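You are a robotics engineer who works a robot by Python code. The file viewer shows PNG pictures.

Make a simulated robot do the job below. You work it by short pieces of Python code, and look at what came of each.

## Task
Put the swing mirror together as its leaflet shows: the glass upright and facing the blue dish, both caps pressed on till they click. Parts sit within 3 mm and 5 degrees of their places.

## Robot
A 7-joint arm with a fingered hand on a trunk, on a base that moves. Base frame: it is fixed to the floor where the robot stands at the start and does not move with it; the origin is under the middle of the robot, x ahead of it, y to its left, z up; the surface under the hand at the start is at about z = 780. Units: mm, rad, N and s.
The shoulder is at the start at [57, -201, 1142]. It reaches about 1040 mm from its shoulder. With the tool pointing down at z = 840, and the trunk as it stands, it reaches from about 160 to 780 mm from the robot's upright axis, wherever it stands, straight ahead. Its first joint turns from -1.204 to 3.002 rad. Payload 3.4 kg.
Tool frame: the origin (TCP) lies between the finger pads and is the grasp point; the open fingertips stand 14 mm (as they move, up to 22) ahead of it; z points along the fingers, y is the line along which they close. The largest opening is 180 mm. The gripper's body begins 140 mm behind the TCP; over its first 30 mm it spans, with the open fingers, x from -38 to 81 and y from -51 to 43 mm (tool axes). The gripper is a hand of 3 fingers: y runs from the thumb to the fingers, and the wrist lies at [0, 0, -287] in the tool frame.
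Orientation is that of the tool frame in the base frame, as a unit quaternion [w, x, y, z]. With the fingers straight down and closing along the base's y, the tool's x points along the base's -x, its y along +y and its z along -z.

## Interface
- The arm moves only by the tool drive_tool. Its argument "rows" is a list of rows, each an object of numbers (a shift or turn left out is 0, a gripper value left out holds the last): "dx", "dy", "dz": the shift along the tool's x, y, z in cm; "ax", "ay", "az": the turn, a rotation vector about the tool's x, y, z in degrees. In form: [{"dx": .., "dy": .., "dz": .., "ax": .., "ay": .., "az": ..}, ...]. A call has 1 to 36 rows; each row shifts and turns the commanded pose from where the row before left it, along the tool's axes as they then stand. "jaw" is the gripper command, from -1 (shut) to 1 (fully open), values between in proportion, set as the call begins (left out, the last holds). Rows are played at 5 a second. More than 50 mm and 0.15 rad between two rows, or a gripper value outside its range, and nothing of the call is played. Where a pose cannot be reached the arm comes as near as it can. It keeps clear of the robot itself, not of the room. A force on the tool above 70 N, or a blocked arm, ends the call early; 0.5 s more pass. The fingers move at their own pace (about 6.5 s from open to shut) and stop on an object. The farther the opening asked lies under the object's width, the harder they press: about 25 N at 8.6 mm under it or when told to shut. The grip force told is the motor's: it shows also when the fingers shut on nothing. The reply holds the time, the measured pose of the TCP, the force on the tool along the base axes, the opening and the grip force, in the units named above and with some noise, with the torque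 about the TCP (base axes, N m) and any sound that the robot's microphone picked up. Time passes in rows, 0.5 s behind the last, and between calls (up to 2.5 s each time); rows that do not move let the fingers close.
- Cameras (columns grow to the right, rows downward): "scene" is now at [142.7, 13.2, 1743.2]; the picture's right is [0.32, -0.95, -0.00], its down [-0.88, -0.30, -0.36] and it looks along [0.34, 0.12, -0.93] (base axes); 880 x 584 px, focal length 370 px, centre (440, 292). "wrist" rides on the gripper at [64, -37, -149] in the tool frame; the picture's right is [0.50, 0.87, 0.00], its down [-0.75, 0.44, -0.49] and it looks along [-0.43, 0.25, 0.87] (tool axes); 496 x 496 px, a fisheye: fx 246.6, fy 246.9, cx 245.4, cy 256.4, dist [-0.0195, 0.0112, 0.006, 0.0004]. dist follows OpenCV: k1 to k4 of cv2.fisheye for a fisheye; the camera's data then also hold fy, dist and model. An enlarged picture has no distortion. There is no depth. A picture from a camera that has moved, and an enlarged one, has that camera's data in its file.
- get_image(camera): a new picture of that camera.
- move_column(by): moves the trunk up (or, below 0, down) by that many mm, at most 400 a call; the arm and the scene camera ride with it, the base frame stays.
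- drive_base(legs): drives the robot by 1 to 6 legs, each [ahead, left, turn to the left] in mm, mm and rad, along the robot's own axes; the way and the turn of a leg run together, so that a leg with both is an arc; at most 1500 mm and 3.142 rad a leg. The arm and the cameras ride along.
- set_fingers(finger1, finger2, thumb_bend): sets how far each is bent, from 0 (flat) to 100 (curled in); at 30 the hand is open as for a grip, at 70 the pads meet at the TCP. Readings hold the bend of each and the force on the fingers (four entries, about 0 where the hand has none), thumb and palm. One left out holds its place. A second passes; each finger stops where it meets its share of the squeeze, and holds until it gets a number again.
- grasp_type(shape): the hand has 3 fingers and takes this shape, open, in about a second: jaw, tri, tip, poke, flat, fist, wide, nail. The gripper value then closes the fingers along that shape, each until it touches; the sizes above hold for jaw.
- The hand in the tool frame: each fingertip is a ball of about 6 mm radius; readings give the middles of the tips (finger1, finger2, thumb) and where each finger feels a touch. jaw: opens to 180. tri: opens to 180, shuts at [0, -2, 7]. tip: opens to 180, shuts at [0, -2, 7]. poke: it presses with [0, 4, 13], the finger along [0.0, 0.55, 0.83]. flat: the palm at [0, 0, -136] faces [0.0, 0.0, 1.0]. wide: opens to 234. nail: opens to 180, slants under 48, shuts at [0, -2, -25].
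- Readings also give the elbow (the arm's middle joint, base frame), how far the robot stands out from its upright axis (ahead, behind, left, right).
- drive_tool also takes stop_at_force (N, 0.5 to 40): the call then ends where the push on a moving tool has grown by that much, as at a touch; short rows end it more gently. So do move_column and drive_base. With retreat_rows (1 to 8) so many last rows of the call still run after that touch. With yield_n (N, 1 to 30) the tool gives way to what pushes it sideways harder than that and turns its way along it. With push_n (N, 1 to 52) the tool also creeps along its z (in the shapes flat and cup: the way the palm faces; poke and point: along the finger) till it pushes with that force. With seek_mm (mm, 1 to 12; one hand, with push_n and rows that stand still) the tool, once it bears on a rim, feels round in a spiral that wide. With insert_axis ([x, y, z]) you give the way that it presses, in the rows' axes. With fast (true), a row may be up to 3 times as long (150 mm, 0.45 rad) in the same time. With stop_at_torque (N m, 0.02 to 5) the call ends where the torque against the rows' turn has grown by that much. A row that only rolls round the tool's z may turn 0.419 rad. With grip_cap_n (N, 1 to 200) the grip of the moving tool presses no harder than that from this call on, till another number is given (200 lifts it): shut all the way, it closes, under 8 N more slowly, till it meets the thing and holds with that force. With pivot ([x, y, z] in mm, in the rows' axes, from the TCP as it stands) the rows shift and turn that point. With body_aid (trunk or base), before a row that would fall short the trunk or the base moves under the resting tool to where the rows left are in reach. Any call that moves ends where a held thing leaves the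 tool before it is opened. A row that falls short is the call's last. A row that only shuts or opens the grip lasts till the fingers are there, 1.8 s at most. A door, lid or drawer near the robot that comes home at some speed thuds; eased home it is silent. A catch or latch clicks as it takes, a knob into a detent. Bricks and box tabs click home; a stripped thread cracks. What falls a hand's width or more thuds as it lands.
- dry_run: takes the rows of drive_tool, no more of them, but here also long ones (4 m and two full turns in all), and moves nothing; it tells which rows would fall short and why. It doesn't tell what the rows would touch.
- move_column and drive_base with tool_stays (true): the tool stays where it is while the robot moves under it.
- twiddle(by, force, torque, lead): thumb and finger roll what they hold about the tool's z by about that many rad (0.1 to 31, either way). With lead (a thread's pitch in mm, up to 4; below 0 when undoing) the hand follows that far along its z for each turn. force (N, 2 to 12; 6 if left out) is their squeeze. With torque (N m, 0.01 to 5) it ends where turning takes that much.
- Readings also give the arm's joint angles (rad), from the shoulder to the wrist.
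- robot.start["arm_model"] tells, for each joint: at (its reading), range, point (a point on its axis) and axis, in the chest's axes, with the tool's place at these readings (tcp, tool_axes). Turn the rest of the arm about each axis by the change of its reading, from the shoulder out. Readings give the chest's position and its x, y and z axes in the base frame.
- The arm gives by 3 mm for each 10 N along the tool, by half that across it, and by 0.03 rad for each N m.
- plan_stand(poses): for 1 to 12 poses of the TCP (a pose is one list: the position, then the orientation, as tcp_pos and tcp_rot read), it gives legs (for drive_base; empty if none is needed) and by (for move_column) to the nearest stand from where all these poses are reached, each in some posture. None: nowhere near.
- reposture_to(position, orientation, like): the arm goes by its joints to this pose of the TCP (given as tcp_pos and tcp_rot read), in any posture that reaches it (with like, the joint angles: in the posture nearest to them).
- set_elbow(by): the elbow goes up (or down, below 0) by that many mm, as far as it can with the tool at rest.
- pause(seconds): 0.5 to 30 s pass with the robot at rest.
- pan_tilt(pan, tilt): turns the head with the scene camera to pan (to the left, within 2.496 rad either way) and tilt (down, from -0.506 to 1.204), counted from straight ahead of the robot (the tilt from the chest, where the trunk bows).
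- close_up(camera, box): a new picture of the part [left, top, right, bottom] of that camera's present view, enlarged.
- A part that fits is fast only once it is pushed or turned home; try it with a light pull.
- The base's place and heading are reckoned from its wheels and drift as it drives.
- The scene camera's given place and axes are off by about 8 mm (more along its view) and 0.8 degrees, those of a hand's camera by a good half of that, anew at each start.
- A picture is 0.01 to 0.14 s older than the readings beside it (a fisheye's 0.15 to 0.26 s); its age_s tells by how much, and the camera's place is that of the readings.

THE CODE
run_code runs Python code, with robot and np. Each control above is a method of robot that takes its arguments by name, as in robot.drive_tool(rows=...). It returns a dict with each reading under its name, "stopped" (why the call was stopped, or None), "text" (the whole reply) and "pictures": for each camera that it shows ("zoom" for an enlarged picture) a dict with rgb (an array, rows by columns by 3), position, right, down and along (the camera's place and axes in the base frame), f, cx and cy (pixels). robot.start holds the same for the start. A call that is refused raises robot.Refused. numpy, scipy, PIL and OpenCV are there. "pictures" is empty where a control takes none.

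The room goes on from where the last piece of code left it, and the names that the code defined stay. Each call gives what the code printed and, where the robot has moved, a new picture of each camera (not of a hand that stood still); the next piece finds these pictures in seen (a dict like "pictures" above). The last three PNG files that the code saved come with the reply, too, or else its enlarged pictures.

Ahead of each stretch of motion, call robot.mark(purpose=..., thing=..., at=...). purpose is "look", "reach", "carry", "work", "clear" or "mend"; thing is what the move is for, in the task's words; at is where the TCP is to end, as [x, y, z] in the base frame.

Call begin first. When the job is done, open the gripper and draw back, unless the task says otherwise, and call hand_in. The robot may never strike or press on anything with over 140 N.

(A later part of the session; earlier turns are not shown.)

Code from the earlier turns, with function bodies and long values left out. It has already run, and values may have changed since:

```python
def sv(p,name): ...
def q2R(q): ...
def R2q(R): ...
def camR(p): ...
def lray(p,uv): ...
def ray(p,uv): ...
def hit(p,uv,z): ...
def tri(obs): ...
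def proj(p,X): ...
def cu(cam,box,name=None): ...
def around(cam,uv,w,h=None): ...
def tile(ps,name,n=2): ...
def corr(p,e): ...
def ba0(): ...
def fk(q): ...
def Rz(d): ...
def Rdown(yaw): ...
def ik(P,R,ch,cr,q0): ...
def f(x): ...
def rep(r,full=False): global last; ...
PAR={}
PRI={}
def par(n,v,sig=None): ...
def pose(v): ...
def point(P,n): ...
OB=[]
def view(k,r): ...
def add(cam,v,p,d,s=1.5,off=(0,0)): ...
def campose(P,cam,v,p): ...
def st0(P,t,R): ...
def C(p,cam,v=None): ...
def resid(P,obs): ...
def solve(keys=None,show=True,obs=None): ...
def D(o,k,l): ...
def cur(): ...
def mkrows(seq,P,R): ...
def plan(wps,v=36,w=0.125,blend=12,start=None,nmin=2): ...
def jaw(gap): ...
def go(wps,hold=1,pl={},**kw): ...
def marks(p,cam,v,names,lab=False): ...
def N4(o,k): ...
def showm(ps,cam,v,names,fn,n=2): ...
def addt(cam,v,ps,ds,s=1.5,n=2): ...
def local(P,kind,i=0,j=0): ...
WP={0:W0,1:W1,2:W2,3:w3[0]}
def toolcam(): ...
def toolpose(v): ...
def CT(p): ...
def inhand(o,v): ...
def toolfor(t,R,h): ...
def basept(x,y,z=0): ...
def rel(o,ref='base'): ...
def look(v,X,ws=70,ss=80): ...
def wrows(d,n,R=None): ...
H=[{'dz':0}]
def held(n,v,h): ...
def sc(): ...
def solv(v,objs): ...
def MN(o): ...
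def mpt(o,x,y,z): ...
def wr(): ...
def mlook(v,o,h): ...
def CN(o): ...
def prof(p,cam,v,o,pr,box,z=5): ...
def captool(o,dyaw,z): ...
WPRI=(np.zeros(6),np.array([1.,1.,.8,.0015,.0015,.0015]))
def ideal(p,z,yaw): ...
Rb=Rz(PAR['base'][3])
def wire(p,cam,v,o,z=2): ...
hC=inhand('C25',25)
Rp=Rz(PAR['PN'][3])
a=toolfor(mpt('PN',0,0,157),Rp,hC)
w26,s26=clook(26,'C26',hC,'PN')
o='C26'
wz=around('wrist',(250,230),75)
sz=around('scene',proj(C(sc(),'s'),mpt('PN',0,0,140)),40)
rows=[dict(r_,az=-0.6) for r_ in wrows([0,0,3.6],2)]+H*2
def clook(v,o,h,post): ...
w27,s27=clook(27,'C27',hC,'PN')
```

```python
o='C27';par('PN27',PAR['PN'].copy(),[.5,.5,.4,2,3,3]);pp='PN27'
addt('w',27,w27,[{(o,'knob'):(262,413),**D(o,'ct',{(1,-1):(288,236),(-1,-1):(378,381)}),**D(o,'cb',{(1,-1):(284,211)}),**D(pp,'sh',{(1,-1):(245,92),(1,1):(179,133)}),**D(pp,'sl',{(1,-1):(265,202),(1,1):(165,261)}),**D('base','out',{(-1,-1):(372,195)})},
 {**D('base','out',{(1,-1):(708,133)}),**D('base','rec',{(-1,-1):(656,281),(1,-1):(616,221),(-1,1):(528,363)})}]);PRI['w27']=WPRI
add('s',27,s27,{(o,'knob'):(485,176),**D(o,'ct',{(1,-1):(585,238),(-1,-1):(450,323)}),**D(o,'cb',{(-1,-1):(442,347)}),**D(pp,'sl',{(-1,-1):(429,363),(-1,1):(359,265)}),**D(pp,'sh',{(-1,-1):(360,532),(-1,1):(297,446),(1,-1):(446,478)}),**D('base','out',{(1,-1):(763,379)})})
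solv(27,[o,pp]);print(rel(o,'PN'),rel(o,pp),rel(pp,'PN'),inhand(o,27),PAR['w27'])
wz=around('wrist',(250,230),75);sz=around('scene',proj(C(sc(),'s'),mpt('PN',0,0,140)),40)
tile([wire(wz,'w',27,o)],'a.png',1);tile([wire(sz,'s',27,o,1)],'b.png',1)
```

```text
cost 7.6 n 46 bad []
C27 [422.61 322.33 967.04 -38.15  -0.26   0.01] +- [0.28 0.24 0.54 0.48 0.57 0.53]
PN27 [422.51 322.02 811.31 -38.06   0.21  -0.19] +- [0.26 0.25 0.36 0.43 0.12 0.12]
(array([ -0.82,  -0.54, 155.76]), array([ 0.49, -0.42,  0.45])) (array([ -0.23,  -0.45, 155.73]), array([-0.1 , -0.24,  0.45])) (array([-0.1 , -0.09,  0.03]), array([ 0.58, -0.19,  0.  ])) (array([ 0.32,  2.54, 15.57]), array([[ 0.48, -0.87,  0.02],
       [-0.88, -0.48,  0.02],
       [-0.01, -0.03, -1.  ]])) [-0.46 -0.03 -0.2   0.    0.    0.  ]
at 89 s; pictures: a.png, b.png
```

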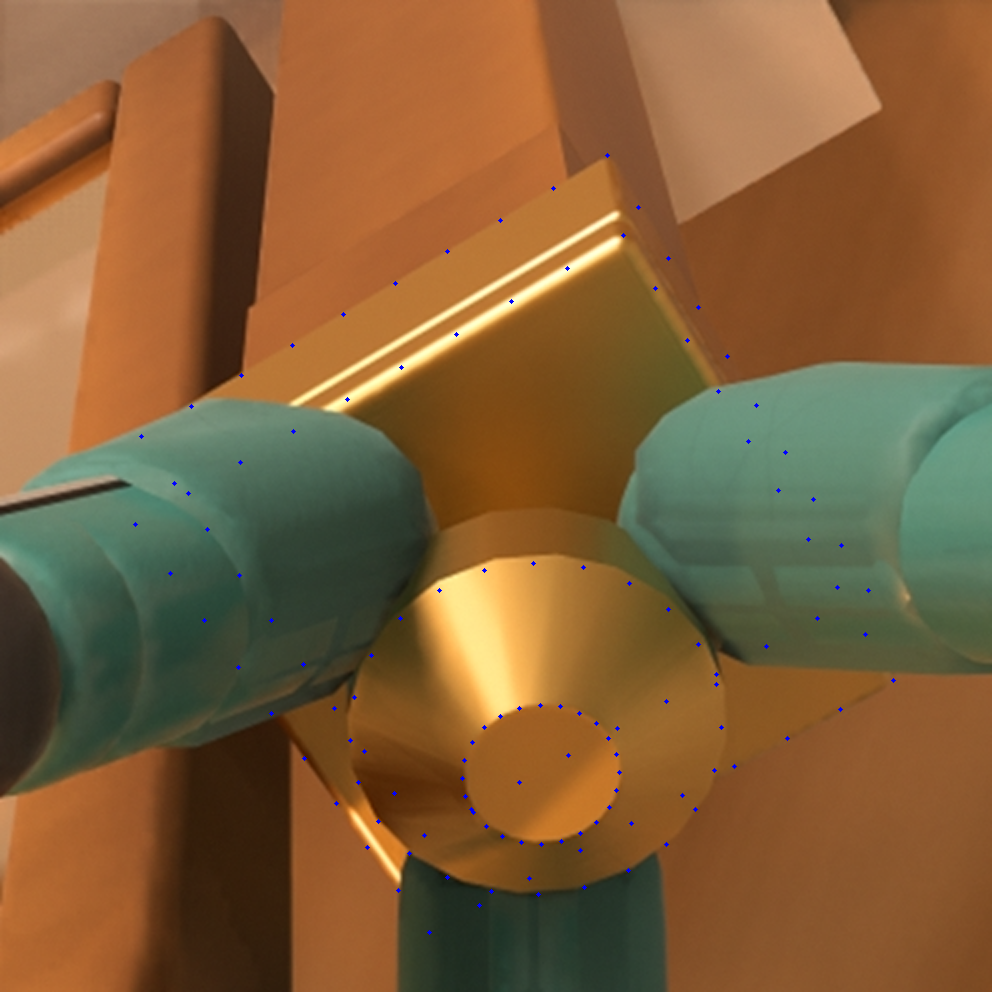

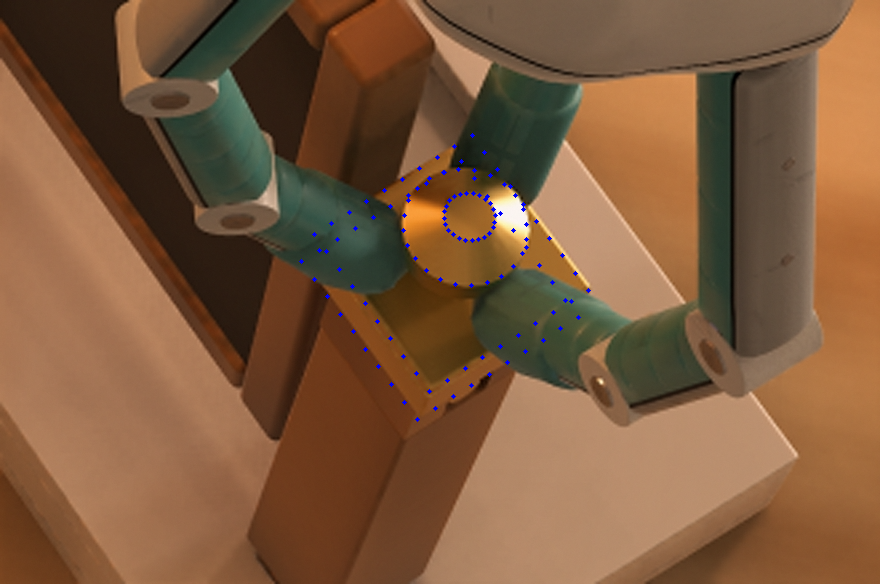

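```python
robot.mark(purpose='carry',thing='first cap',at=(cur()[0]+[0,0,-12]).tolist())
rows=wrows(Rb@[0.2,0.4,-0.5],1)+wrows([0,0,-4],4)+wrows([0,0,-10],5)
rep(robot.drive_tool(rows=rows,stop_at_force=3))
hC=inhand('C27',27)
w28,s28=clook(28,'C28',hC,'PN27');print(rel('C28','PN27'))
```

```text
t 91.9 stop stopped in row 10: the force on the tool changed by as much as was asked; the commanded pose now lies on the row's line, as far along as the tool got P [426.3, 321.7, 969.8] ypr [80.93  0.9   1.07] F [-1.2, -0.3, -2.8] T [0.05, 0.15, -0.01] gap 7.6 gf 18.3
   q [1.429, 0.48, -1.379, 1.838, -1.674, 1.737, 1.496] chest [9.3, 326.2, 1262.8] tips [[11.8, 3.5, 7.6], [-12.1, 4.2, 8.5], [0.7, -15.6, 7.1]] ff [10.8, 14.2, 0.1, 0.0, 10.3, 0.0] bend [67.0, 67.0, 66.0]
   > touch: [[8.7, 4.3, 8.6], [-9.7, 3.7, 10.3], [0.0, -12.0, 5.5]]
   > joints allow a turn about the tool's z of: [1.571, -4.363]
   > heard: snap
   > stopped in row 10: the force on the tool changed by as much as was asked; the commanded pose now lies on the row's line, as far along as the tool got
0 {('C28', 'ct', -1, -1): (377, 381), ('C28', 'ct', -1, 1): (225, 463), ('C28', 'ct', 1, -1): (288, 236), ('C28', 'ct', 1, 1): (129, 330), ('C28', 'knob'): (261, 412), ('C28', 'cb', -1, -1): (368, 352), ('C28', 'cb', -1, 1): (223, 432), ('C28', 'cb', 1, -1): (283, 210), ('C28', 'cb', 1, 1): (131, 301), ('PN27', 'sl', -1, -1): (325, 309), ('PN27', 'sl', -1, 1): (223, 367), ('PN27', 'sl', 1, -1): (265, 210), ('PN27', 'sl', 1, 1): (159, 274), ('PN27', 'sh', -1, -1): (285, 161), ('PN27', 'sh', -1, 1): (218, 202), ('PN27', 'sh', 1, -1): (244, 92), ('PN27', 'sh', 1, 1): (176, 136), ('base', 'out', -1, -1): (375, 199), ('base', 'rec', -1, -1): (48, 137)}
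1 {('C28', 'ct', -1, -1): (804, 395), ('C28', 'ct', -1, 1): (734, 433), ('C28', 'ct', 1, -1): (764, 328), ('C28', 'ct', 1, 1): (690, 372), ('C28', 'knob'): (751, 409), ('C28', 'cb', -1, -1): (800, 382), ('C28', 'cb', -1, 1): (733, 418), ('C28', 'cb', 1, -1): (761, 316), ('C28', 'cb', 1, 1): (691, 358), ('PN27', 'sl', -1, -1): (781, 362), ('PN27', 'sl', -1, 1): (733, 389), ('PN27', 'sl', 1, -1): (753, 316), ('PN27', 'sl', 1, 1): (704, 346), ('PN27', 'sh', -1, -1): (762, 294), ('PN27', 'sh', -1, 1): (731, 313), ('PN27', 'sh', 1, -1): (743, 262), ('PN27', 'sh', 1, 1): (712, 282), ('base', 'out', -1, -1): (803, 311), ('base', 'out', -1, 1): (508, 480), ('base', 'out', 1, -1): (706, 128), ('base', 'rec', -1, -1): (653, 283), ('base', 'rec', -1, 1): (520, 368), ('base', 'rec', 1, -1): (610, 219)}
0 {('C28', 'ct', -1, -1): (439, 347), ('C28', 'ct', -1, 1): (342, 216), ('C28', 'ct', 1, -1): (572, 263), ('C28', 'ct', 1, 1): (475, 133), ('C28', 'knob'): (472, 202), ('C28', 'cb', -1, -1): (429, 371), ('C28', 'cb', -1, 1): (332, 239), ('C28', 'cb', 1, -1): (564, 285), ('C28', 'cb', 1, 1): (466, 155), ('PN27', 'sl', -1, -1): (431, 362), ('PN27', 'sl', -1, 1): (360, 265), ('PN27', 'sl', 1, -1): (529, 300), ('PN27', 'sl', 1, 1): (457, 203), ('PN27', 'sh', -1, -1): (362, 532), ('PN27', 'sh', -1, 1): (299, 445), ('PN27', 'sh', 1, -1): (449, 476), ('PN27', 'sh', 1, 1): (385, 390), ('base', 'out', 1, -1): (766, 378), ('base', 'rec', -1, -1): (372, 229), ('base', 'rec', 1, -1): (533, 132)}
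(array([ -1.7 ,  -0.3 , 143.74]), array([-0.12, -0.05,  0.43]))
at 92 s; pictures: scene, wrist, a.png, b.png
```

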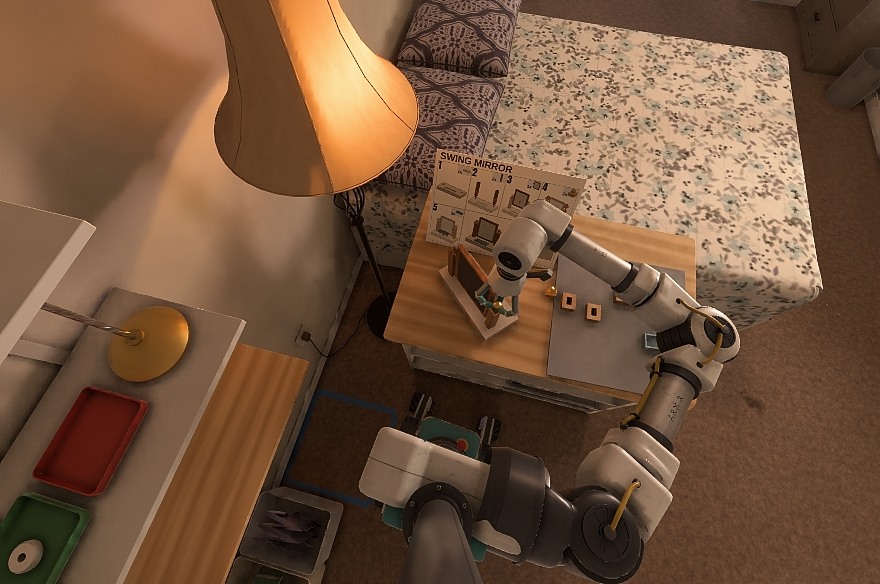

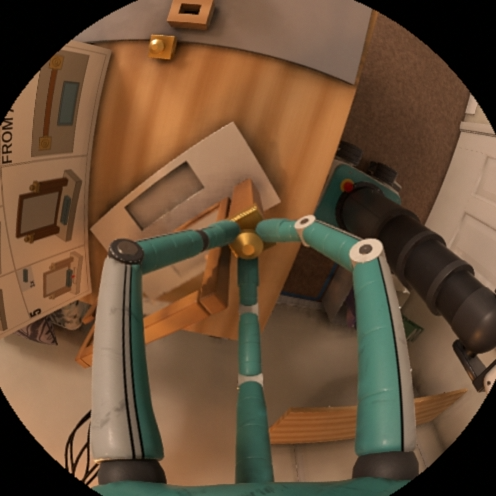

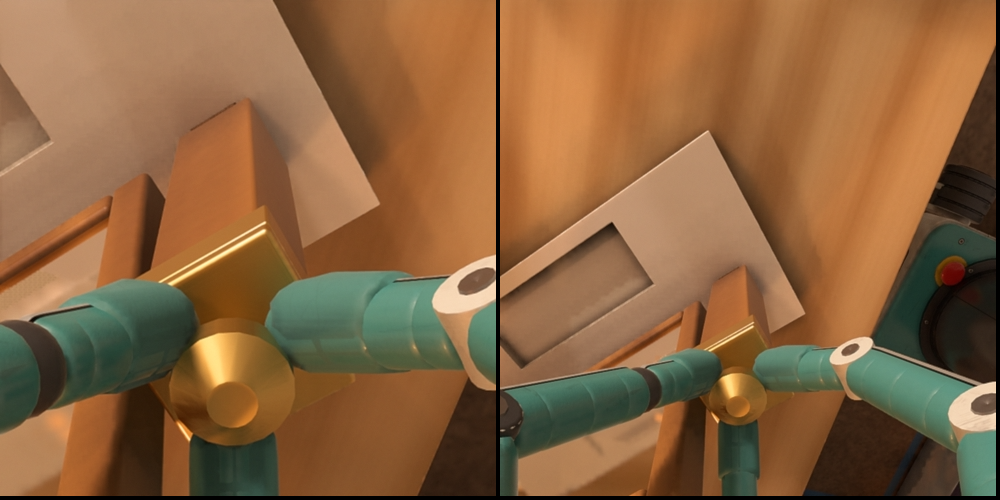

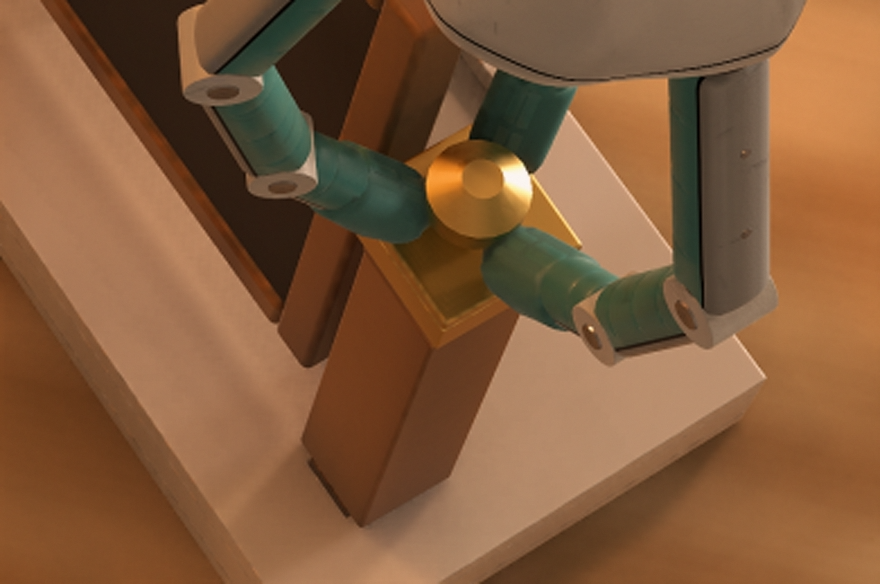

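```python
w28,s28=clook(28,'C28',hC,'PN27')
```

```text
0 {('C28', 'ct', -1, -1): (376, 382), ('C28', 'ct', -1, 1): (225, 464), ('C28', 'ct', 1, -1): (288, 236), ('C28', 'ct', 1, 1): (129, 331), ('C28', 'knob'): (261, 413), ('C28', 'cb', -1, -1): (368, 352), ('C28', 'cb', -1, 1): (223, 432), ('C28', 'cb', 1, -1): (283, 210), ('C28', 'cb', 1, 1): (130, 302), ('PN27', 'sl', -1, -1): (326, 309), ('PN27', 'sl', -1, 1): (224, 367), ('PN27', 'sl', 1, -1): (265, 210), ('PN27', 'sl', 1, 1): (160, 274), ('PN27', 'sh', -1, -1): (285, 161), ('PN27', 'sh', -1, 1): (218, 202), ('PN27', 'sh', 1, -1): (245, 93), ('PN27', 'sh', 1, 1): (177, 136), ('base', 'out', -1, -1): (376, 199), ('base', 'rec', -1, -1): (48, 138)}
1 {('C28', 'ct', -1, -1): (804, 395), ('C28', 'ct', -1, 1): (734, 433), ('C28', 'ct', 1, -1): (763, 328), ('C28', 'ct', 1, 1): (690, 372), ('C28', 'knob'): (751, 410), ('C28', 'cb', -1, -1): (800, 382), ('C28', 'cb', -1, 1): (733, 419), ('C28', 'cb', 1, -1): (761, 316), ('C28', 'cb', 1, 1): (691, 359), ('PN27', 'sl', -1, -1): (780, 362), ('PN27', 'sl', -1, 1): (733, 389), ('PN27', 'sl', 1, -1): (753, 317), ('PN27', 'sl', 1, 1): (704, 346), ('PN27', 'sh', -1, -1): (762, 294), ('PN27', 'sh', -1, 1): (731, 313), ('PN27', 'sh', 1, -1): (743, 262), ('PN27', 'sh', 1, 1): (712, 282), ('base', 'out', -1, -1): (803, 311), ('base', 'out', -1, 1): (508, 480), ('base', 'out', 1, -1): (706, 129), ('base', 'rec', -1, -1): (653, 283), ('base', 'rec', -1, 1): (520, 368), ('base', 'rec', 1, -1): (610, 219)}
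0 {('C28', 'ct', -1, -1): (440, 346), ('C28', 'ct', -1, 1): (343, 215), ('C28', 'ct', 1, -1): (573, 262), ('C28', 'ct', 1, 1): (475, 132), ('C28', 'knob'): (473, 200), ('C28', 'cb', -1, -1): (430, 370), ('C28', 'cb', -1, 1): (333, 237), ('C28', 'cb', 1, -1): (564, 284), ('C28', 'cb', 1, 1): (467, 154), ('PN27', 'sl', -1, -1): (431, 362), ('PN27', 'sl', -1, 1): (360, 265), ('PN27', 'sl', 1, -1): (529, 300), ('PN27', 'sl', 1, 1): (457, 203), ('PN27', 'sh', -1, -1): (362, 532), ('PN27', 'sh', -1, 1): (299, 445), ('PN27', 'sh', 1, -1): (449, 476), ('PN27', 'sh', 1, 1): (385, 390), ('base', 'out', 1, -1): (766, 378), ('base', 'rec', -1, -1): (372, 229), ('base', 'rec', 1, -1): (533, 132)}
at 92 s; pictures: a.png, b.png
```

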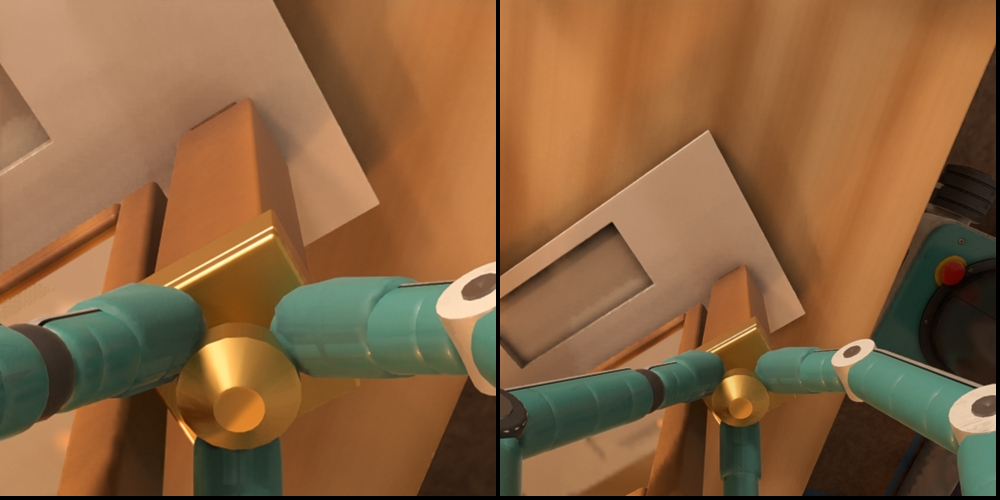

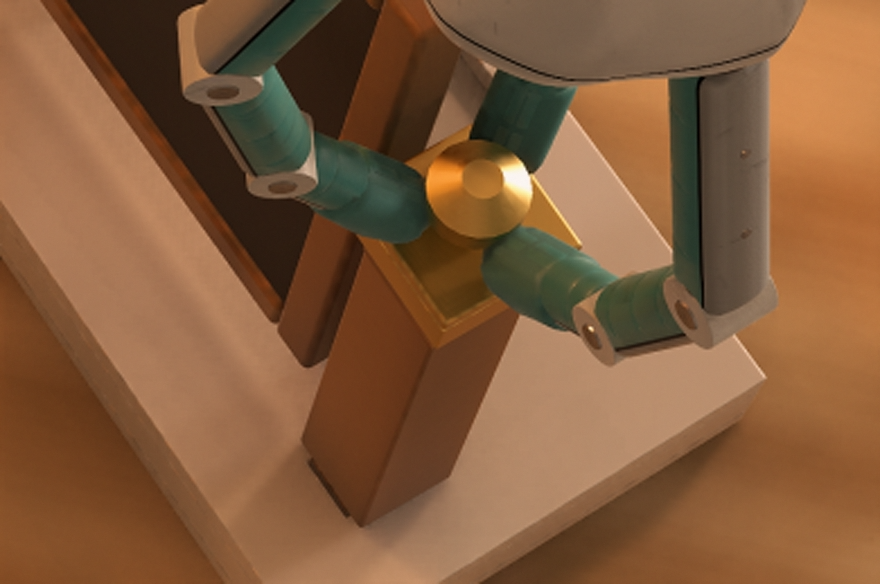

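```python
robot.mark(purpose='work',thing='first cap',at=(cur()[0]+[0,0,-3]).tolist())
rep(robot.drive_tool(rows=wrows([0,0,-7],5),stop_at_force=12))
w29,s29=clook(29,'C29',hC,'PN27');print(rel('C29','PN27'))
```

```text
t 93.9 stop None P [425.1, 322.4, 969.3] ypr [80.92  0.81  0.99] F [-2.4, -0.4, 8.2] T [0.05, 0.13, 0.04] gap 7.0 gf 25.5
   q [1.426, 0.483, -1.381, 1.836, -1.676, 1.733, 1.492] chest [8.1, 326.9, 1263.4] tips [[10.0, 6.0, 7.6], [-11.9, 6.0, 7.9], [-0.2, -13.2, 8.0]] ff [17.6, 19.0, 0.0, 0.0, 13.0, 0.0] bend [67.0, 67.0, 68.0]
   > touch: [[9.6, 4.0, 10.7], [-10.3, 4.6, 11.0], [-0.5, -11.1, 8.4]]
   > joints allow a turn about the tool's z of: [1.571, -4.363]
0 {('C29', 'ct', -1, -1): (377, 382), ('C29', 'ct', -1, 1): (225, 464), ('C29', 'ct', 1, -1): (288, 236), ('C29', 'ct', 1, 1): (129, 331), ('C29', 'knob'): (261, 413), ('C29', 'cb', -1, -1): (368, 352), ('C29', 'cb', -1, 1): (223, 432), ('C29', 'cb', 1, -1): (283, 210), ('C29', 'cb', 1, 1): (131, 302), ('PN27', 'sl', -1, -1): (330, 317), ('PN27', 'sl', -1, 1): (227, 375), ('PN27', 'sl', 1, -1): (270, 218), ('PN27', 'sl', 1, 1): (164, 282), ('PN27', 'sh', -1, -1): (289, 165), ('PN27', 'sh', -1, 1): (222, 206), ('PN27', 'sh', 1, -1): (249, 97), ('PN27', 'sh', 1, 1): (180, 140), ('base', 'out', -1, -1): (380, 204), ('base', 'rec', -1, -1): (52, 141)}
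1 {('C29', 'ct', -1, -1): (805, 395), ('C29', 'ct', -1, 1): (735, 433), ('C29', 'ct', 1, -1): (764, 328), ('C29', 'ct', 1, 1): (691, 371), ('C29', 'knob'): (752, 409), ('C29', 'cb', -1, -1): (801, 381), ('C29', 'cb', -1, 1): (734, 418), ('C29', 'cb', 1, -1): (761, 316), ('C29', 'cb', 1, 1): (691, 358), ('PN27', 'sl', -1, -1): (783, 365), ('PN27', 'sl', -1, 1): (736, 392), ('PN27', 'sl', 1, -1): (755, 320), ('PN27', 'sl', 1, 1): (707, 349), ('PN27', 'sh', -1, -1): (764, 296), ('PN27', 'sh', -1, 1): (733, 314), ('PN27', 'sh', 1, -1): (746, 264), ('PN27', 'sh', 1, 1): (714, 284), ('base', 'out', -1, -1): (806, 313), ('base', 'out', -1, 1): (510, 481), ('base', 'out', 1, -1): (709, 130), ('base', 'rec', -1, -1): (655, 285), ('base', 'rec', -1, 1): (522, 369), ('base', 'rec', 1, -1): (612, 221)}
0 {('C29', 'ct', -1, -1): (444, 345), ('C29', 'ct', -1, 1): (347, 214), ('C29', 'ct', 1, -1): (576, 260), ('C29', 'ct', 1, 1): (479, 131), ('C29', 'knob'): (477, 199), ('C29', 'cb', -1, -1): (433, 368), ('C29', 'cb', -1, 1): (337, 236), ('C29', 'cb', 1, -1): (567, 283), ('C29', 'cb', 1, 1): (470, 153), ('PN27', 'sl', -1, -1): (431, 361), ('PN27', 'sl', -1, 1): (360, 264), ('PN27', 'sl', 1, -1): (528, 299), ('PN27', 'sl', 1, 1): (456, 203), ('PN27', 'sh', -1, -1): (362, 532), ('PN27', 'sh', -1, 1): (299, 445), ('PN27', 'sh', 1, -1): (448, 476), ('PN27', 'sh', 1, 1): (385, 390), ('base', 'out', 1, -1): (765, 379), ('base', 'rec', -1, -1): (371, 230), ('base', 'rec', 1, -1): (532, 133)}
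(array([ -0.34,  -0.21, 142.44]), array([ 0.01, -0.04,  0.61]))
at 94 s; pictures: scene, wrist, a.png, b.png
```

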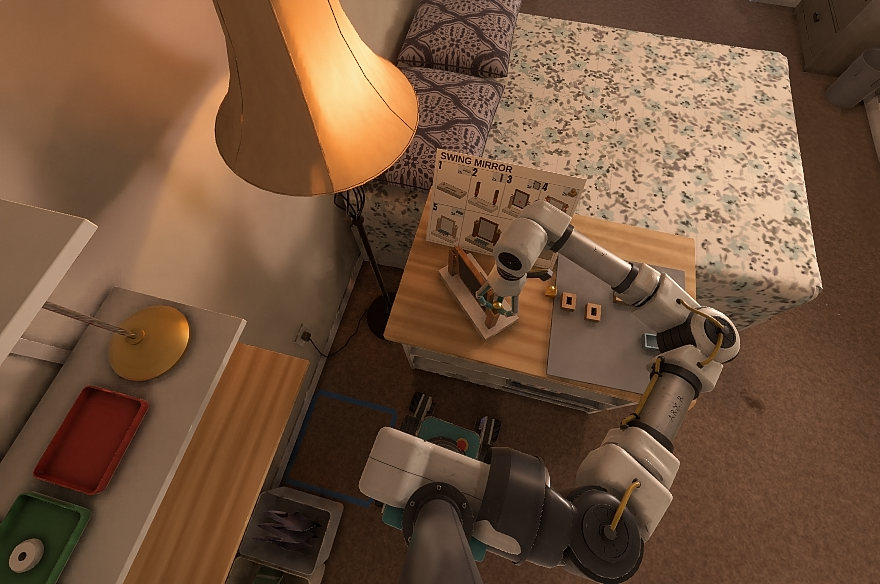

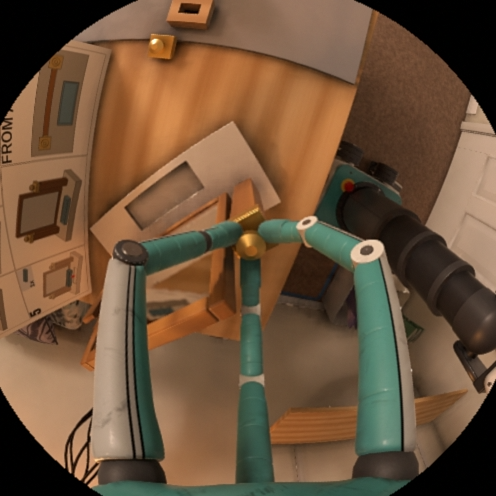

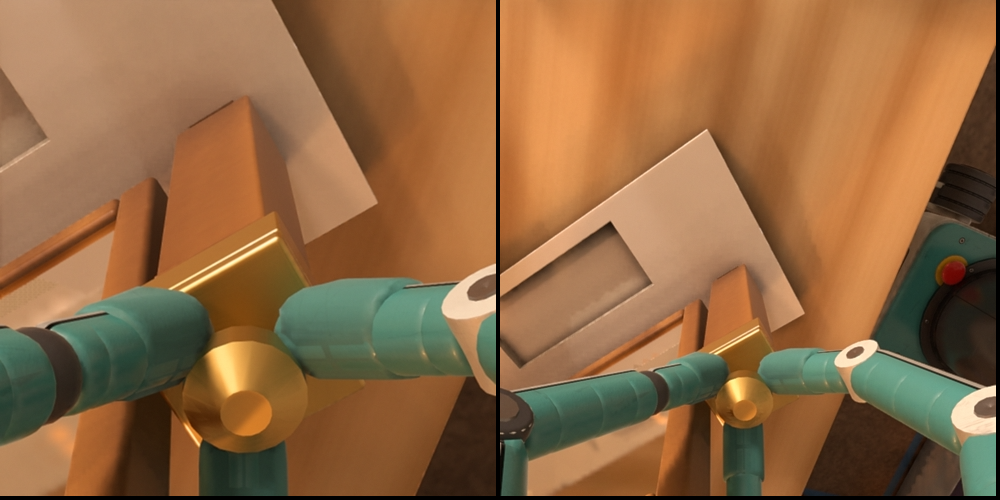

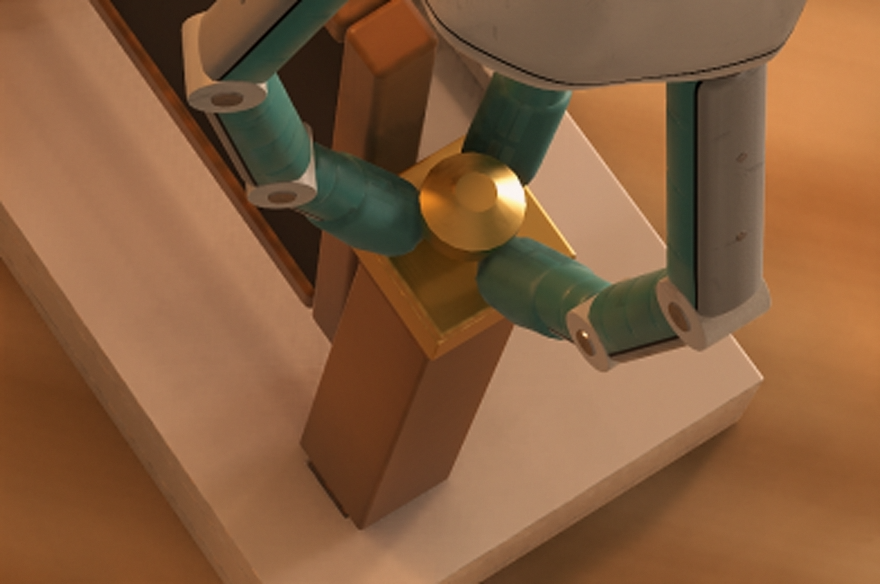

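```python
P,R=cur()
robot.mark(purpose='clear',thing='first cap',at=basept(5,-160,197).tolist())
rep(robot.drive_tool(rows=wrows([0,0,4],2)+H,jaw=jaw(48)))
g=captool('c2b',90,15.8);pre=captool('c2b',90,50)
if last['finger_gap']>38:
    robot.mark(purpose='reach',thing='second cap',at=g[0].tolist())
    P,R=cur()
    go([(P+[0,-2,42],R),(basept(8,-170,200),R),captool('c2b',90,110),pre],hold=2,pl=dict(blend=9,v=32))
    view(30,last);WP[30]=wr();w30=[around('wrist',proj(C(WP[30],'w'),mpt('c2b',0,0,8)),70),around('wrist',proj(C(WP[30],'w'),basept(0,-40,120)),130)];showm(w30,'w',30,CN('c2b'),'a.png')
    par('CN',np.r_[mpt('PN27',0,0,143),PAR['PN27'][3:]])
    s30=[around('scene',proj(C(sc(),'s'),basept(0,j*95,100)),80) for j in(1,-1)];showm(s30,'s',30,MN('MS')+N4('PF','sl')+N4('PF','sh')+CN('CN')+N4('base','out'),'b.png',1)
```

```text
t 95.5 stop None P [425.3, 321.0, 967.9] ypr [80.76  0.87  0.74] F [0.9, -0.3, 0.1] T [0.01, 0.01, 0.03] gap 56.9 gf 0.0
   q [1.428, 0.482, -1.381, 1.841, -1.679, 1.735, 1.497] chest [10.3, 325.5, 1263.8] tips [[26.6, 16.4, 6.9], [-31.3, 17.9, 6.7], [0.4, -34.3, 7.1]] ff [0.0, 0.0, 0.1, 0.0, 0.1, 0.1] bend [59.0, 57.0, 57.0]
   > joints allow a turn about the tool's z of: [1.571, -4.363]
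17 rows
t 99.5 stop None P [592.2, 188.5, 847.8] ypr [94.91 18.66 -0.1 ] F [-0.5, 1.0, -0.1] T [0.0, 0.01, -0.02] gap 50.5 gf 0.0
   q [1.422, 0.436, -1.623, 1.302, -1.925, 1.641, 0.808] chest [10.5, 326.3, 1262.6] tips [[26.4, 15.3, 7.8], [-25.7, 16.2, 7.8], [0.2, -31.3, 7.0]] ff [0.0, 0.0, 0.0, 0.0, 0.0, 0.0] bend [59.0, 59.0, 59.0]
   > mean force: [0.15, 0.17, -0.07]
   > joints allow a turn about the tool's z of: [2.269, -3.84]
0 {('c2b', 'ct', -1, -1): (421, 185), ('c2b', 'ct', -1, 1): (291, 387), ('c2b', 'ct', 1, -1): (197, 60), ('c2b', 'ct', 1, 1): (77, 278), ('c2b', 'knob'): (248, 298)}
1 {}
0 {('MS', 'pin', 0, -1): (407, 207), ('MS', 'col', 0, -1): (460, 281), ('MS', 'mt', -1, -1): (504, 137), ('MS', 'mt', 1, -1): (460, 163), ('MS', 'mj', -1, -1): (531, 173), ('MS', 'mj', 1, -1): (486, 199), ('PF', 'sl', -1, -1): (416, 306), ('PF', 'sl', -1, 1): (366, 236), ('PF', 'sl', 1, -1): (493, 262), ('PF', 'sl', 1, 1): (443, 193), ('PF', 'sh', -1, -1): (407, 493), ('PF', 'sh', -1, 1): (362, 429), ('PF', 'sh', 1, -1): (475, 453), ('PF', 'sh', 1, 1): (430, 390), ('base', 'out', -1, 1): (256, 421), ('base', 'out', 1, 1): (607, 224)}
1 {('MS', 'pin', 0, 1): (487, 899), ('MS', 'col', 0, 1): (426, 815), ('MS', 'mt', -1, 1): (473, 664), ('MS', 'mt', 1, 1): (427, 692), ('MS', 'mj', -1, 1): (444, 624), ('MS', 'mj', 1, 1): (398, 653), ('CN', 'ct', -1, -1): (461, 917), ('CN', 'ct', -1, 1): (382, 811), ('CN', 'ct', 1, -1): (569, 849), ('CN', 'ct', 1, 1): (489, 744), ('CN', 'knob'): (487, 798), ('base', 'out', 1, -1): (722, 946)}
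at 99 s; pictures: scene, wrist, a.png, b.png
```

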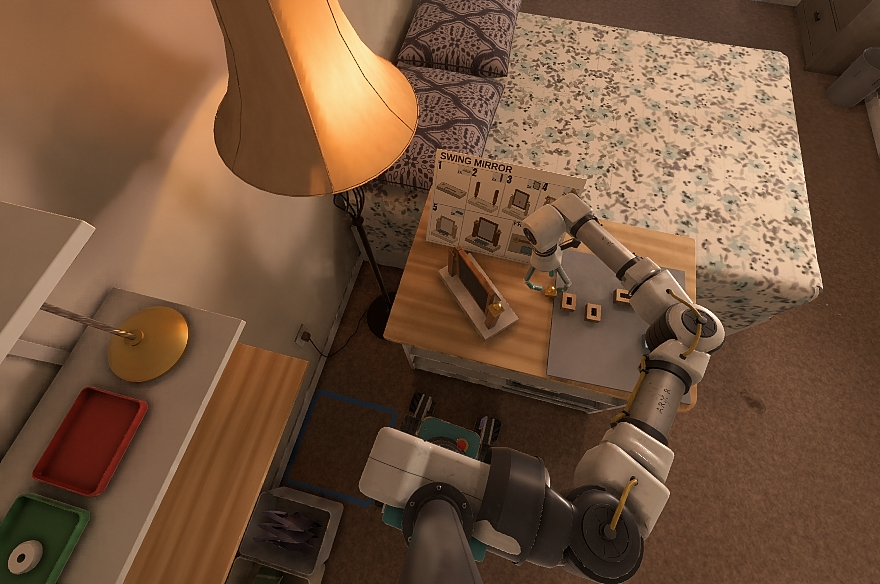

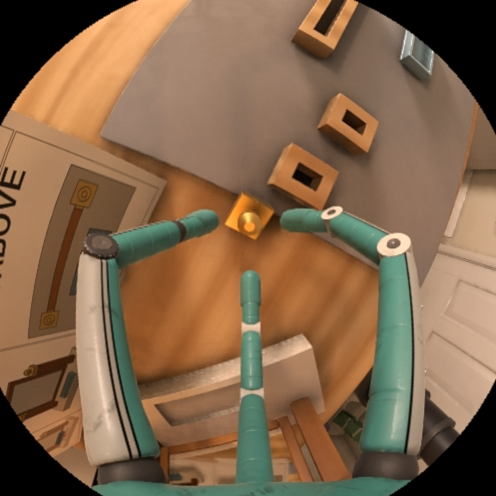

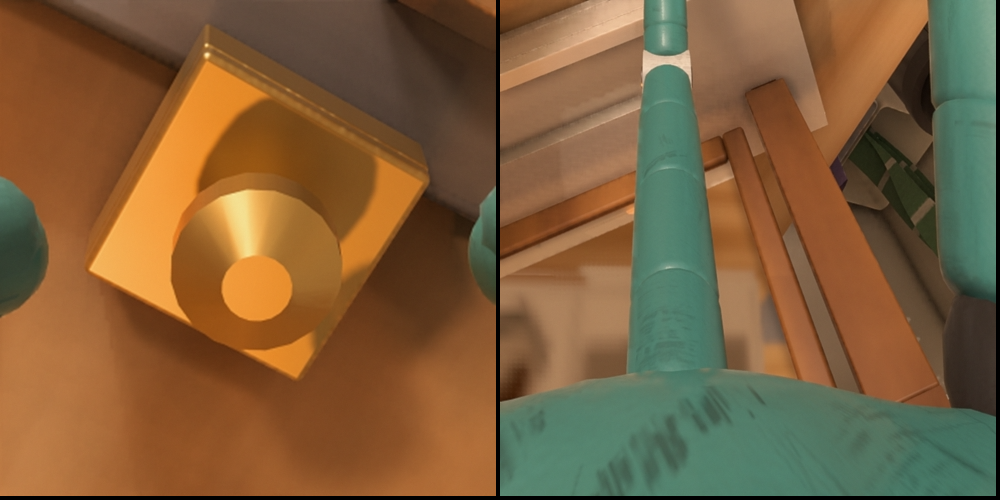

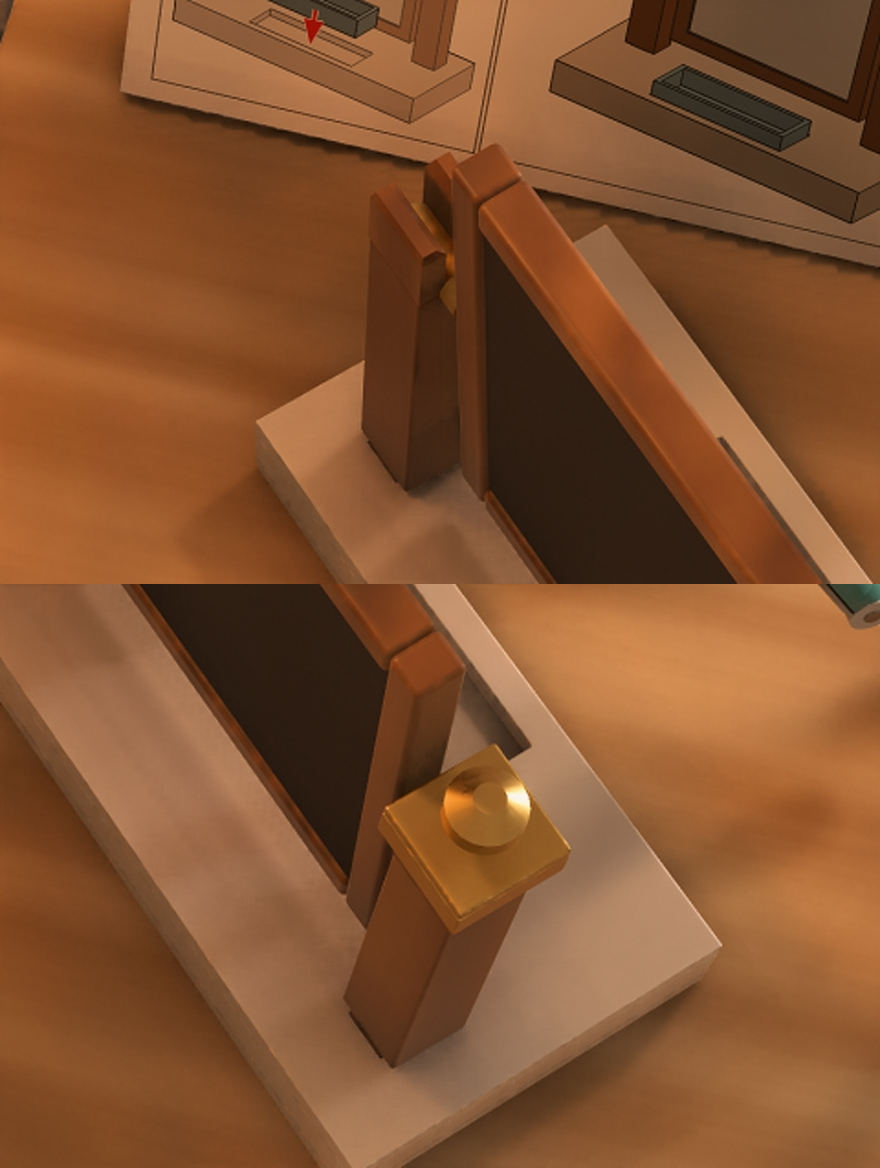

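```python
add('w',30,w30[0],{('c2b','knob'):(257,288),**D('c2b','ct',{(-1,-1):(428,177),(-1,1):(300,380),(1,-1):(207,53),(1,1):(87,270)})},2);PRI['w30']=WPRI
solve(['c2b','w30'],obs=[o for o in OB if o[3][0]=='c2b']);print(inhand('c2b',30))
g=captool('c2b',90,15.8);g=(g[0]-g[1][:,1]*1.2,g[1])
rep(robot.drive_tool(rows=plan([g],start=toolpose(30),v=10)+H,jaw=jaw(44),stop_at_force=3))
view(31,last);WP[31]=wr();w31=[around('wrist',(250,238),110)];showm(w31,'w',31,CN('c2b'),'a.png',1);print(ideal(w31[0],15.8,90))
```

```text
cost 7.5 n 56 bad []
c2b [593.51 172.68 798.68   4.77  -1.6  -18.39] +- [0.14 0.14 0.25 0.25 0.45 0.45]
(array([ 1.23,  0.44, 51.78]), array([[-0., -1.,  0.],
       [-1.,  0., -0.],
       [ 0., -0., -1.]]))
t 101.5 stop None P [595.3, 177.1, 813.2] ypr [95.5  18.17 -0.02] F [-0.4, 0.3, 1.5] T [0.0, 0.0, -0.02] gap 43.2 gf 0.1
   q [1.379, 0.447, -1.637, 1.267, -1.948, 1.581, 0.773] chest [10.5, 326.3, 1262.6] tips [[24.4, 14.6, 7.9], [-23.9, 14.4, 7.4], [-0.6, -28.6, 7.5]] ff [0.0, 0.1, 0.0, 0.0, 0.0, 0.1] bend [60.0, 61.0, 60.0]
   > joints allow a turn about the tool's z of: [2.269, -3.665]
0 {('c2b', 'ct', -1, -1): (379, 216), ('c2b', 'ct', -1, 1): (281, 356), ('c2b', 'ct', 1, -1): (216, 126), ('c2b', 'ct', 1, 1): (126, 278), ('c2b', 'knob'): (253, 306)}
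{('c', 'ct', -1, -1): [370.0, 212.0], ('c', 'ct', -1, 1): [273.0, 354.0], ('c', 'ct', 1, -1): [205.0, 123.0], ('c', 'ct', 1, 1): [117.0, 277.0], ('c', 'knob'): [243.0, 303.0]}
at 102 s; pictures: scene, wrist, a.png
```

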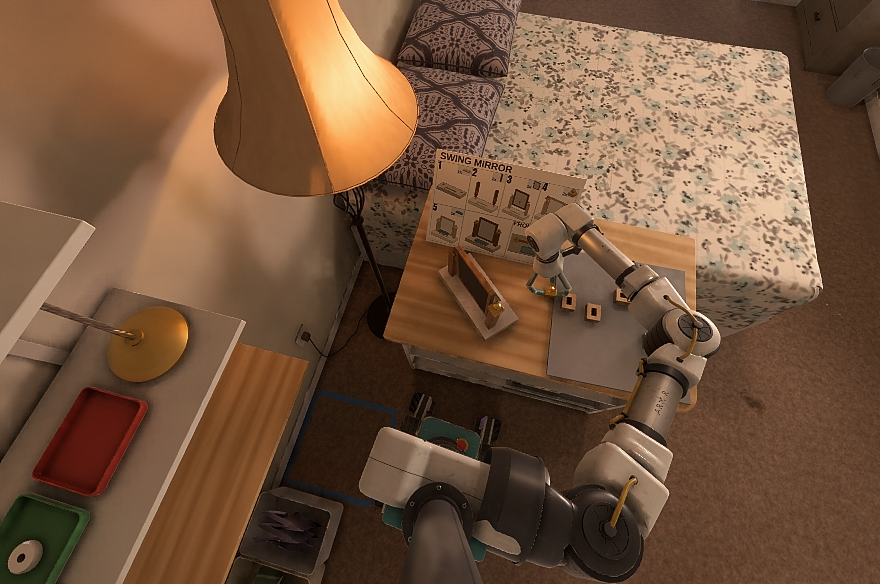

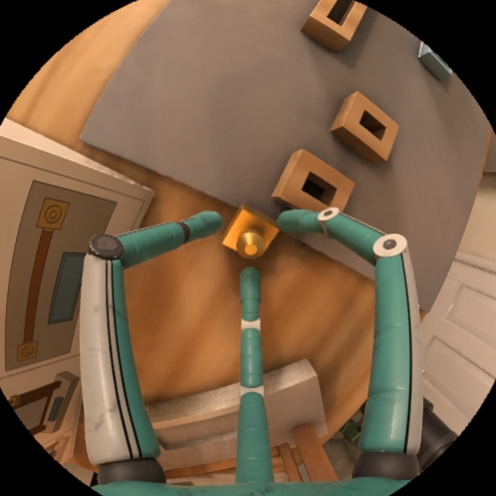

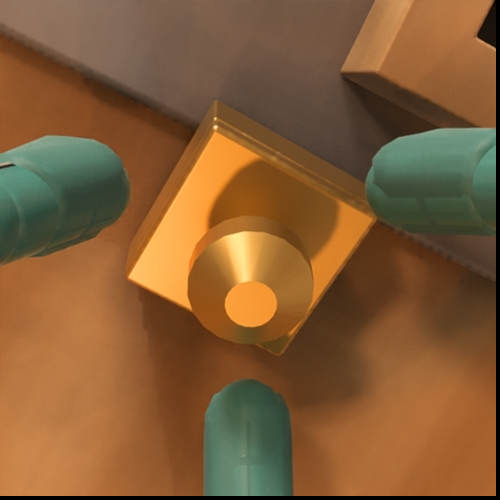

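```python
rep(robot.set_fingers(finger1=69,finger2=69,thumb_bend=69))
ff=last['finger forces']
if min(ff[0],ff[1],ff[4])>4:
    Rc=Rz(PAR['PF'][3]+90);hC=(np.array([0.3,2.2,15.7]),Rdown(90).T)
    P,R=cur()
    robot.mark(purpose='carry',thing='second cap',at=toolfor(basept(0,100,143),Rc,hC)[0].tolist())
    go([(P+[0,10,40],R),toolfor(basept(85,98,192),Rc,hC),toolfor(basept(0,116,200),Rc,hC),toolfor(basept(0,103,174),Rc,hC),toolfor(basept(0,101.5,160),Rc,hC)],hold=2,pl=dict(blend=8,v=30))
    w32,s32=clook(32,'C32',hC,'PF');print(rel('C32','PF'))
```

```text
t 102.8 stop None P [593.9, 178.1, 815.9] ypr [95.33 18.01 -0.06] F [0.3, 0.8, 4.2] T [0.04, 0.08, 0.01] gap 6.5 gf 23.4
   q [1.381, 0.449, -1.635, 1.269, -1.946, 1.581, 0.773] chest [10.0, 326.6, 1262.7] tips [[11.3, 7.5, 10.0], [-12.3, 8.3, 9.6], [0.0, -11.3, 8.8]] ff [14.8, 16.1, 0.0, 0.0, 14.8, 0.0] bend [67.0, 66.0, 69.0]
   > mean force: [-0.1, 0.51, 1.94]
   > touch: [[8.5, 4.8, 10.8], [-12.4, 5.6, 12.1], [0.1, -9.4, 7.6]]
20 rows
t 107.0 stop None P [551.1, 481.0, 982.3] ypr [140.74   0.11  -0.04] F [-0.6, -0.1, -1.0] T [0.02, -0.04, 0.02] gap 6.5 gf 20.6
   q [1.545, 0.019, -1.452, 1.112, -1.677, 1.653, 0.199] chest [10.3, 328.8, 1264.0] tips [[10.9, 4.5, 7.9], [-11.0, 6.7, 8.2], [0.1, -14.5, 7.6]] ff [11.9, 14.4, 0.0, 0.0, 14.8, 0.0] bend [67.0, 67.0, 67.0]
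   > mean force: [-0.18, -0.01, -0.23]
   > touch: [[9.8, 3.1, 8.9], [-11.4, 4.1, 10.5], [0.2, -12.0, 8.3]]
   > joints allow a turn about the tool's z of: [2.793, -3.142]
0 {('C32', 'ct', -1, -1): (378, 323), ('C32', 'ct', -1, 1): (283, 461), ('C32', 'ct', 1, -1): (219, 236), ('C32', 'ct', 1, 1): (131, 386), ('C32', 'knob'): (256, 412), ('C32', 'cb', -1, -1): (372, 295), ('C32', 'cb', -1, 1): (281, 429), ('C32', 'cb', 1, -1): (218, 210), ('C32', 'cb', 1, 1): (135, 355), ('PF', 'sl', -1, -1): (273, 352), ('PF', 'sl', -1, 1): (175, 302), ('PF', 'sl', 1, -1): (331, 261), ('PF', 'sl', 1, 1): (230, 206), ('PF', 'sh', -1, -1): (259, 197), ('PF', 'sh', -1, 1): (193, 160), ('PF', 'sh', 1, -1): (296, 131), ('PF', 'sh', 1, 1): (229, 93), ('base', 'out', -1, 1): (106, 199), ('base', 'rec', -1, 1): (420, 129)}
1 {('C32', 'ct', -1, -1): (805, 368), ('C32', 'ct', -1, 1): (761, 432), ('C32', 'ct', 1, -1): (731, 328), ('C32', 'ct', 1, 1): (691, 397), ('C32', 'knob'): (748, 409), ('C32', 'cb', -1, -1): (802, 355), ('C32', 'cb', -1, 1): (760, 417), ('C32', 'cb', 1, -1): (731, 316), ('C32', 'cb', 1, 1): (692, 383), ('PF', 'sl', -1, -1): (756, 382), ('PF', 'sl', -1, 1): (711, 359), ('PF', 'sl', 1, -1): (783, 340), ('PF', 'sl', 1, 1): (736, 315), ('PF', 'sh', -1, -1): (750, 310), ('PF', 'sh', -1, 1): (719, 293), ('PF', 'sh', 1, -1): (767, 280), ('PF', 'sh', 1, 1): (736, 262), ('base', 'out', -1, -1): (966, 464), ('base', 'out', -1, 1): (679, 311), ('base', 'out', 1, 1): (770, 133), ('base', 'rec', -1, -1): (952, 356), ('base', 'rec', -1, 1): (824, 279), ('base', 'rec', 1, 1): (864, 217)}
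0 {('C32', 'ct', -1, -1): (555, 197), ('C32', 'ct', -1, 1): (423, 270), ('C32', 'ct', 1, -1): (472, 82), ('C32', 'ct', 1, 1): (340, 154), ('C32', 'knob'): (451, 123), ('C32', 'cb', -1, -1): (554, 229), ('C32', 'cb', -1, 1): (421, 303), ('C32', 'cb', 1, -1): (470, 112), ('C32', 'cb', 1, 1): (338, 184), ('PF', 'sl', -1, -1): (424, 349), ('PF', 'sl', -1, 1): (362, 262), ('PF', 'sl', 1, -1): (519, 295), ('PF', 'sl', 1, 1): (457, 209), ('PF', 'sh', -1, -1): (410, 579), ('PF', 'sh', -1, 1): (356, 500), ('PF', 'sh', 1, -1): (495, 530), ('PF', 'sh', 1, 1): (440, 452), ('base', 'out', -1, 1): (225, 490), ('base', 'out', 1, 1): (657, 248), ('base', 'rec', 1, 1): (800, 509)}
(array([  1.33,   1.57, 156.53]), array([89.59,  0.04, -0.01]))
at 107 s; pictures: scene, wrist, a.png, b.png
```

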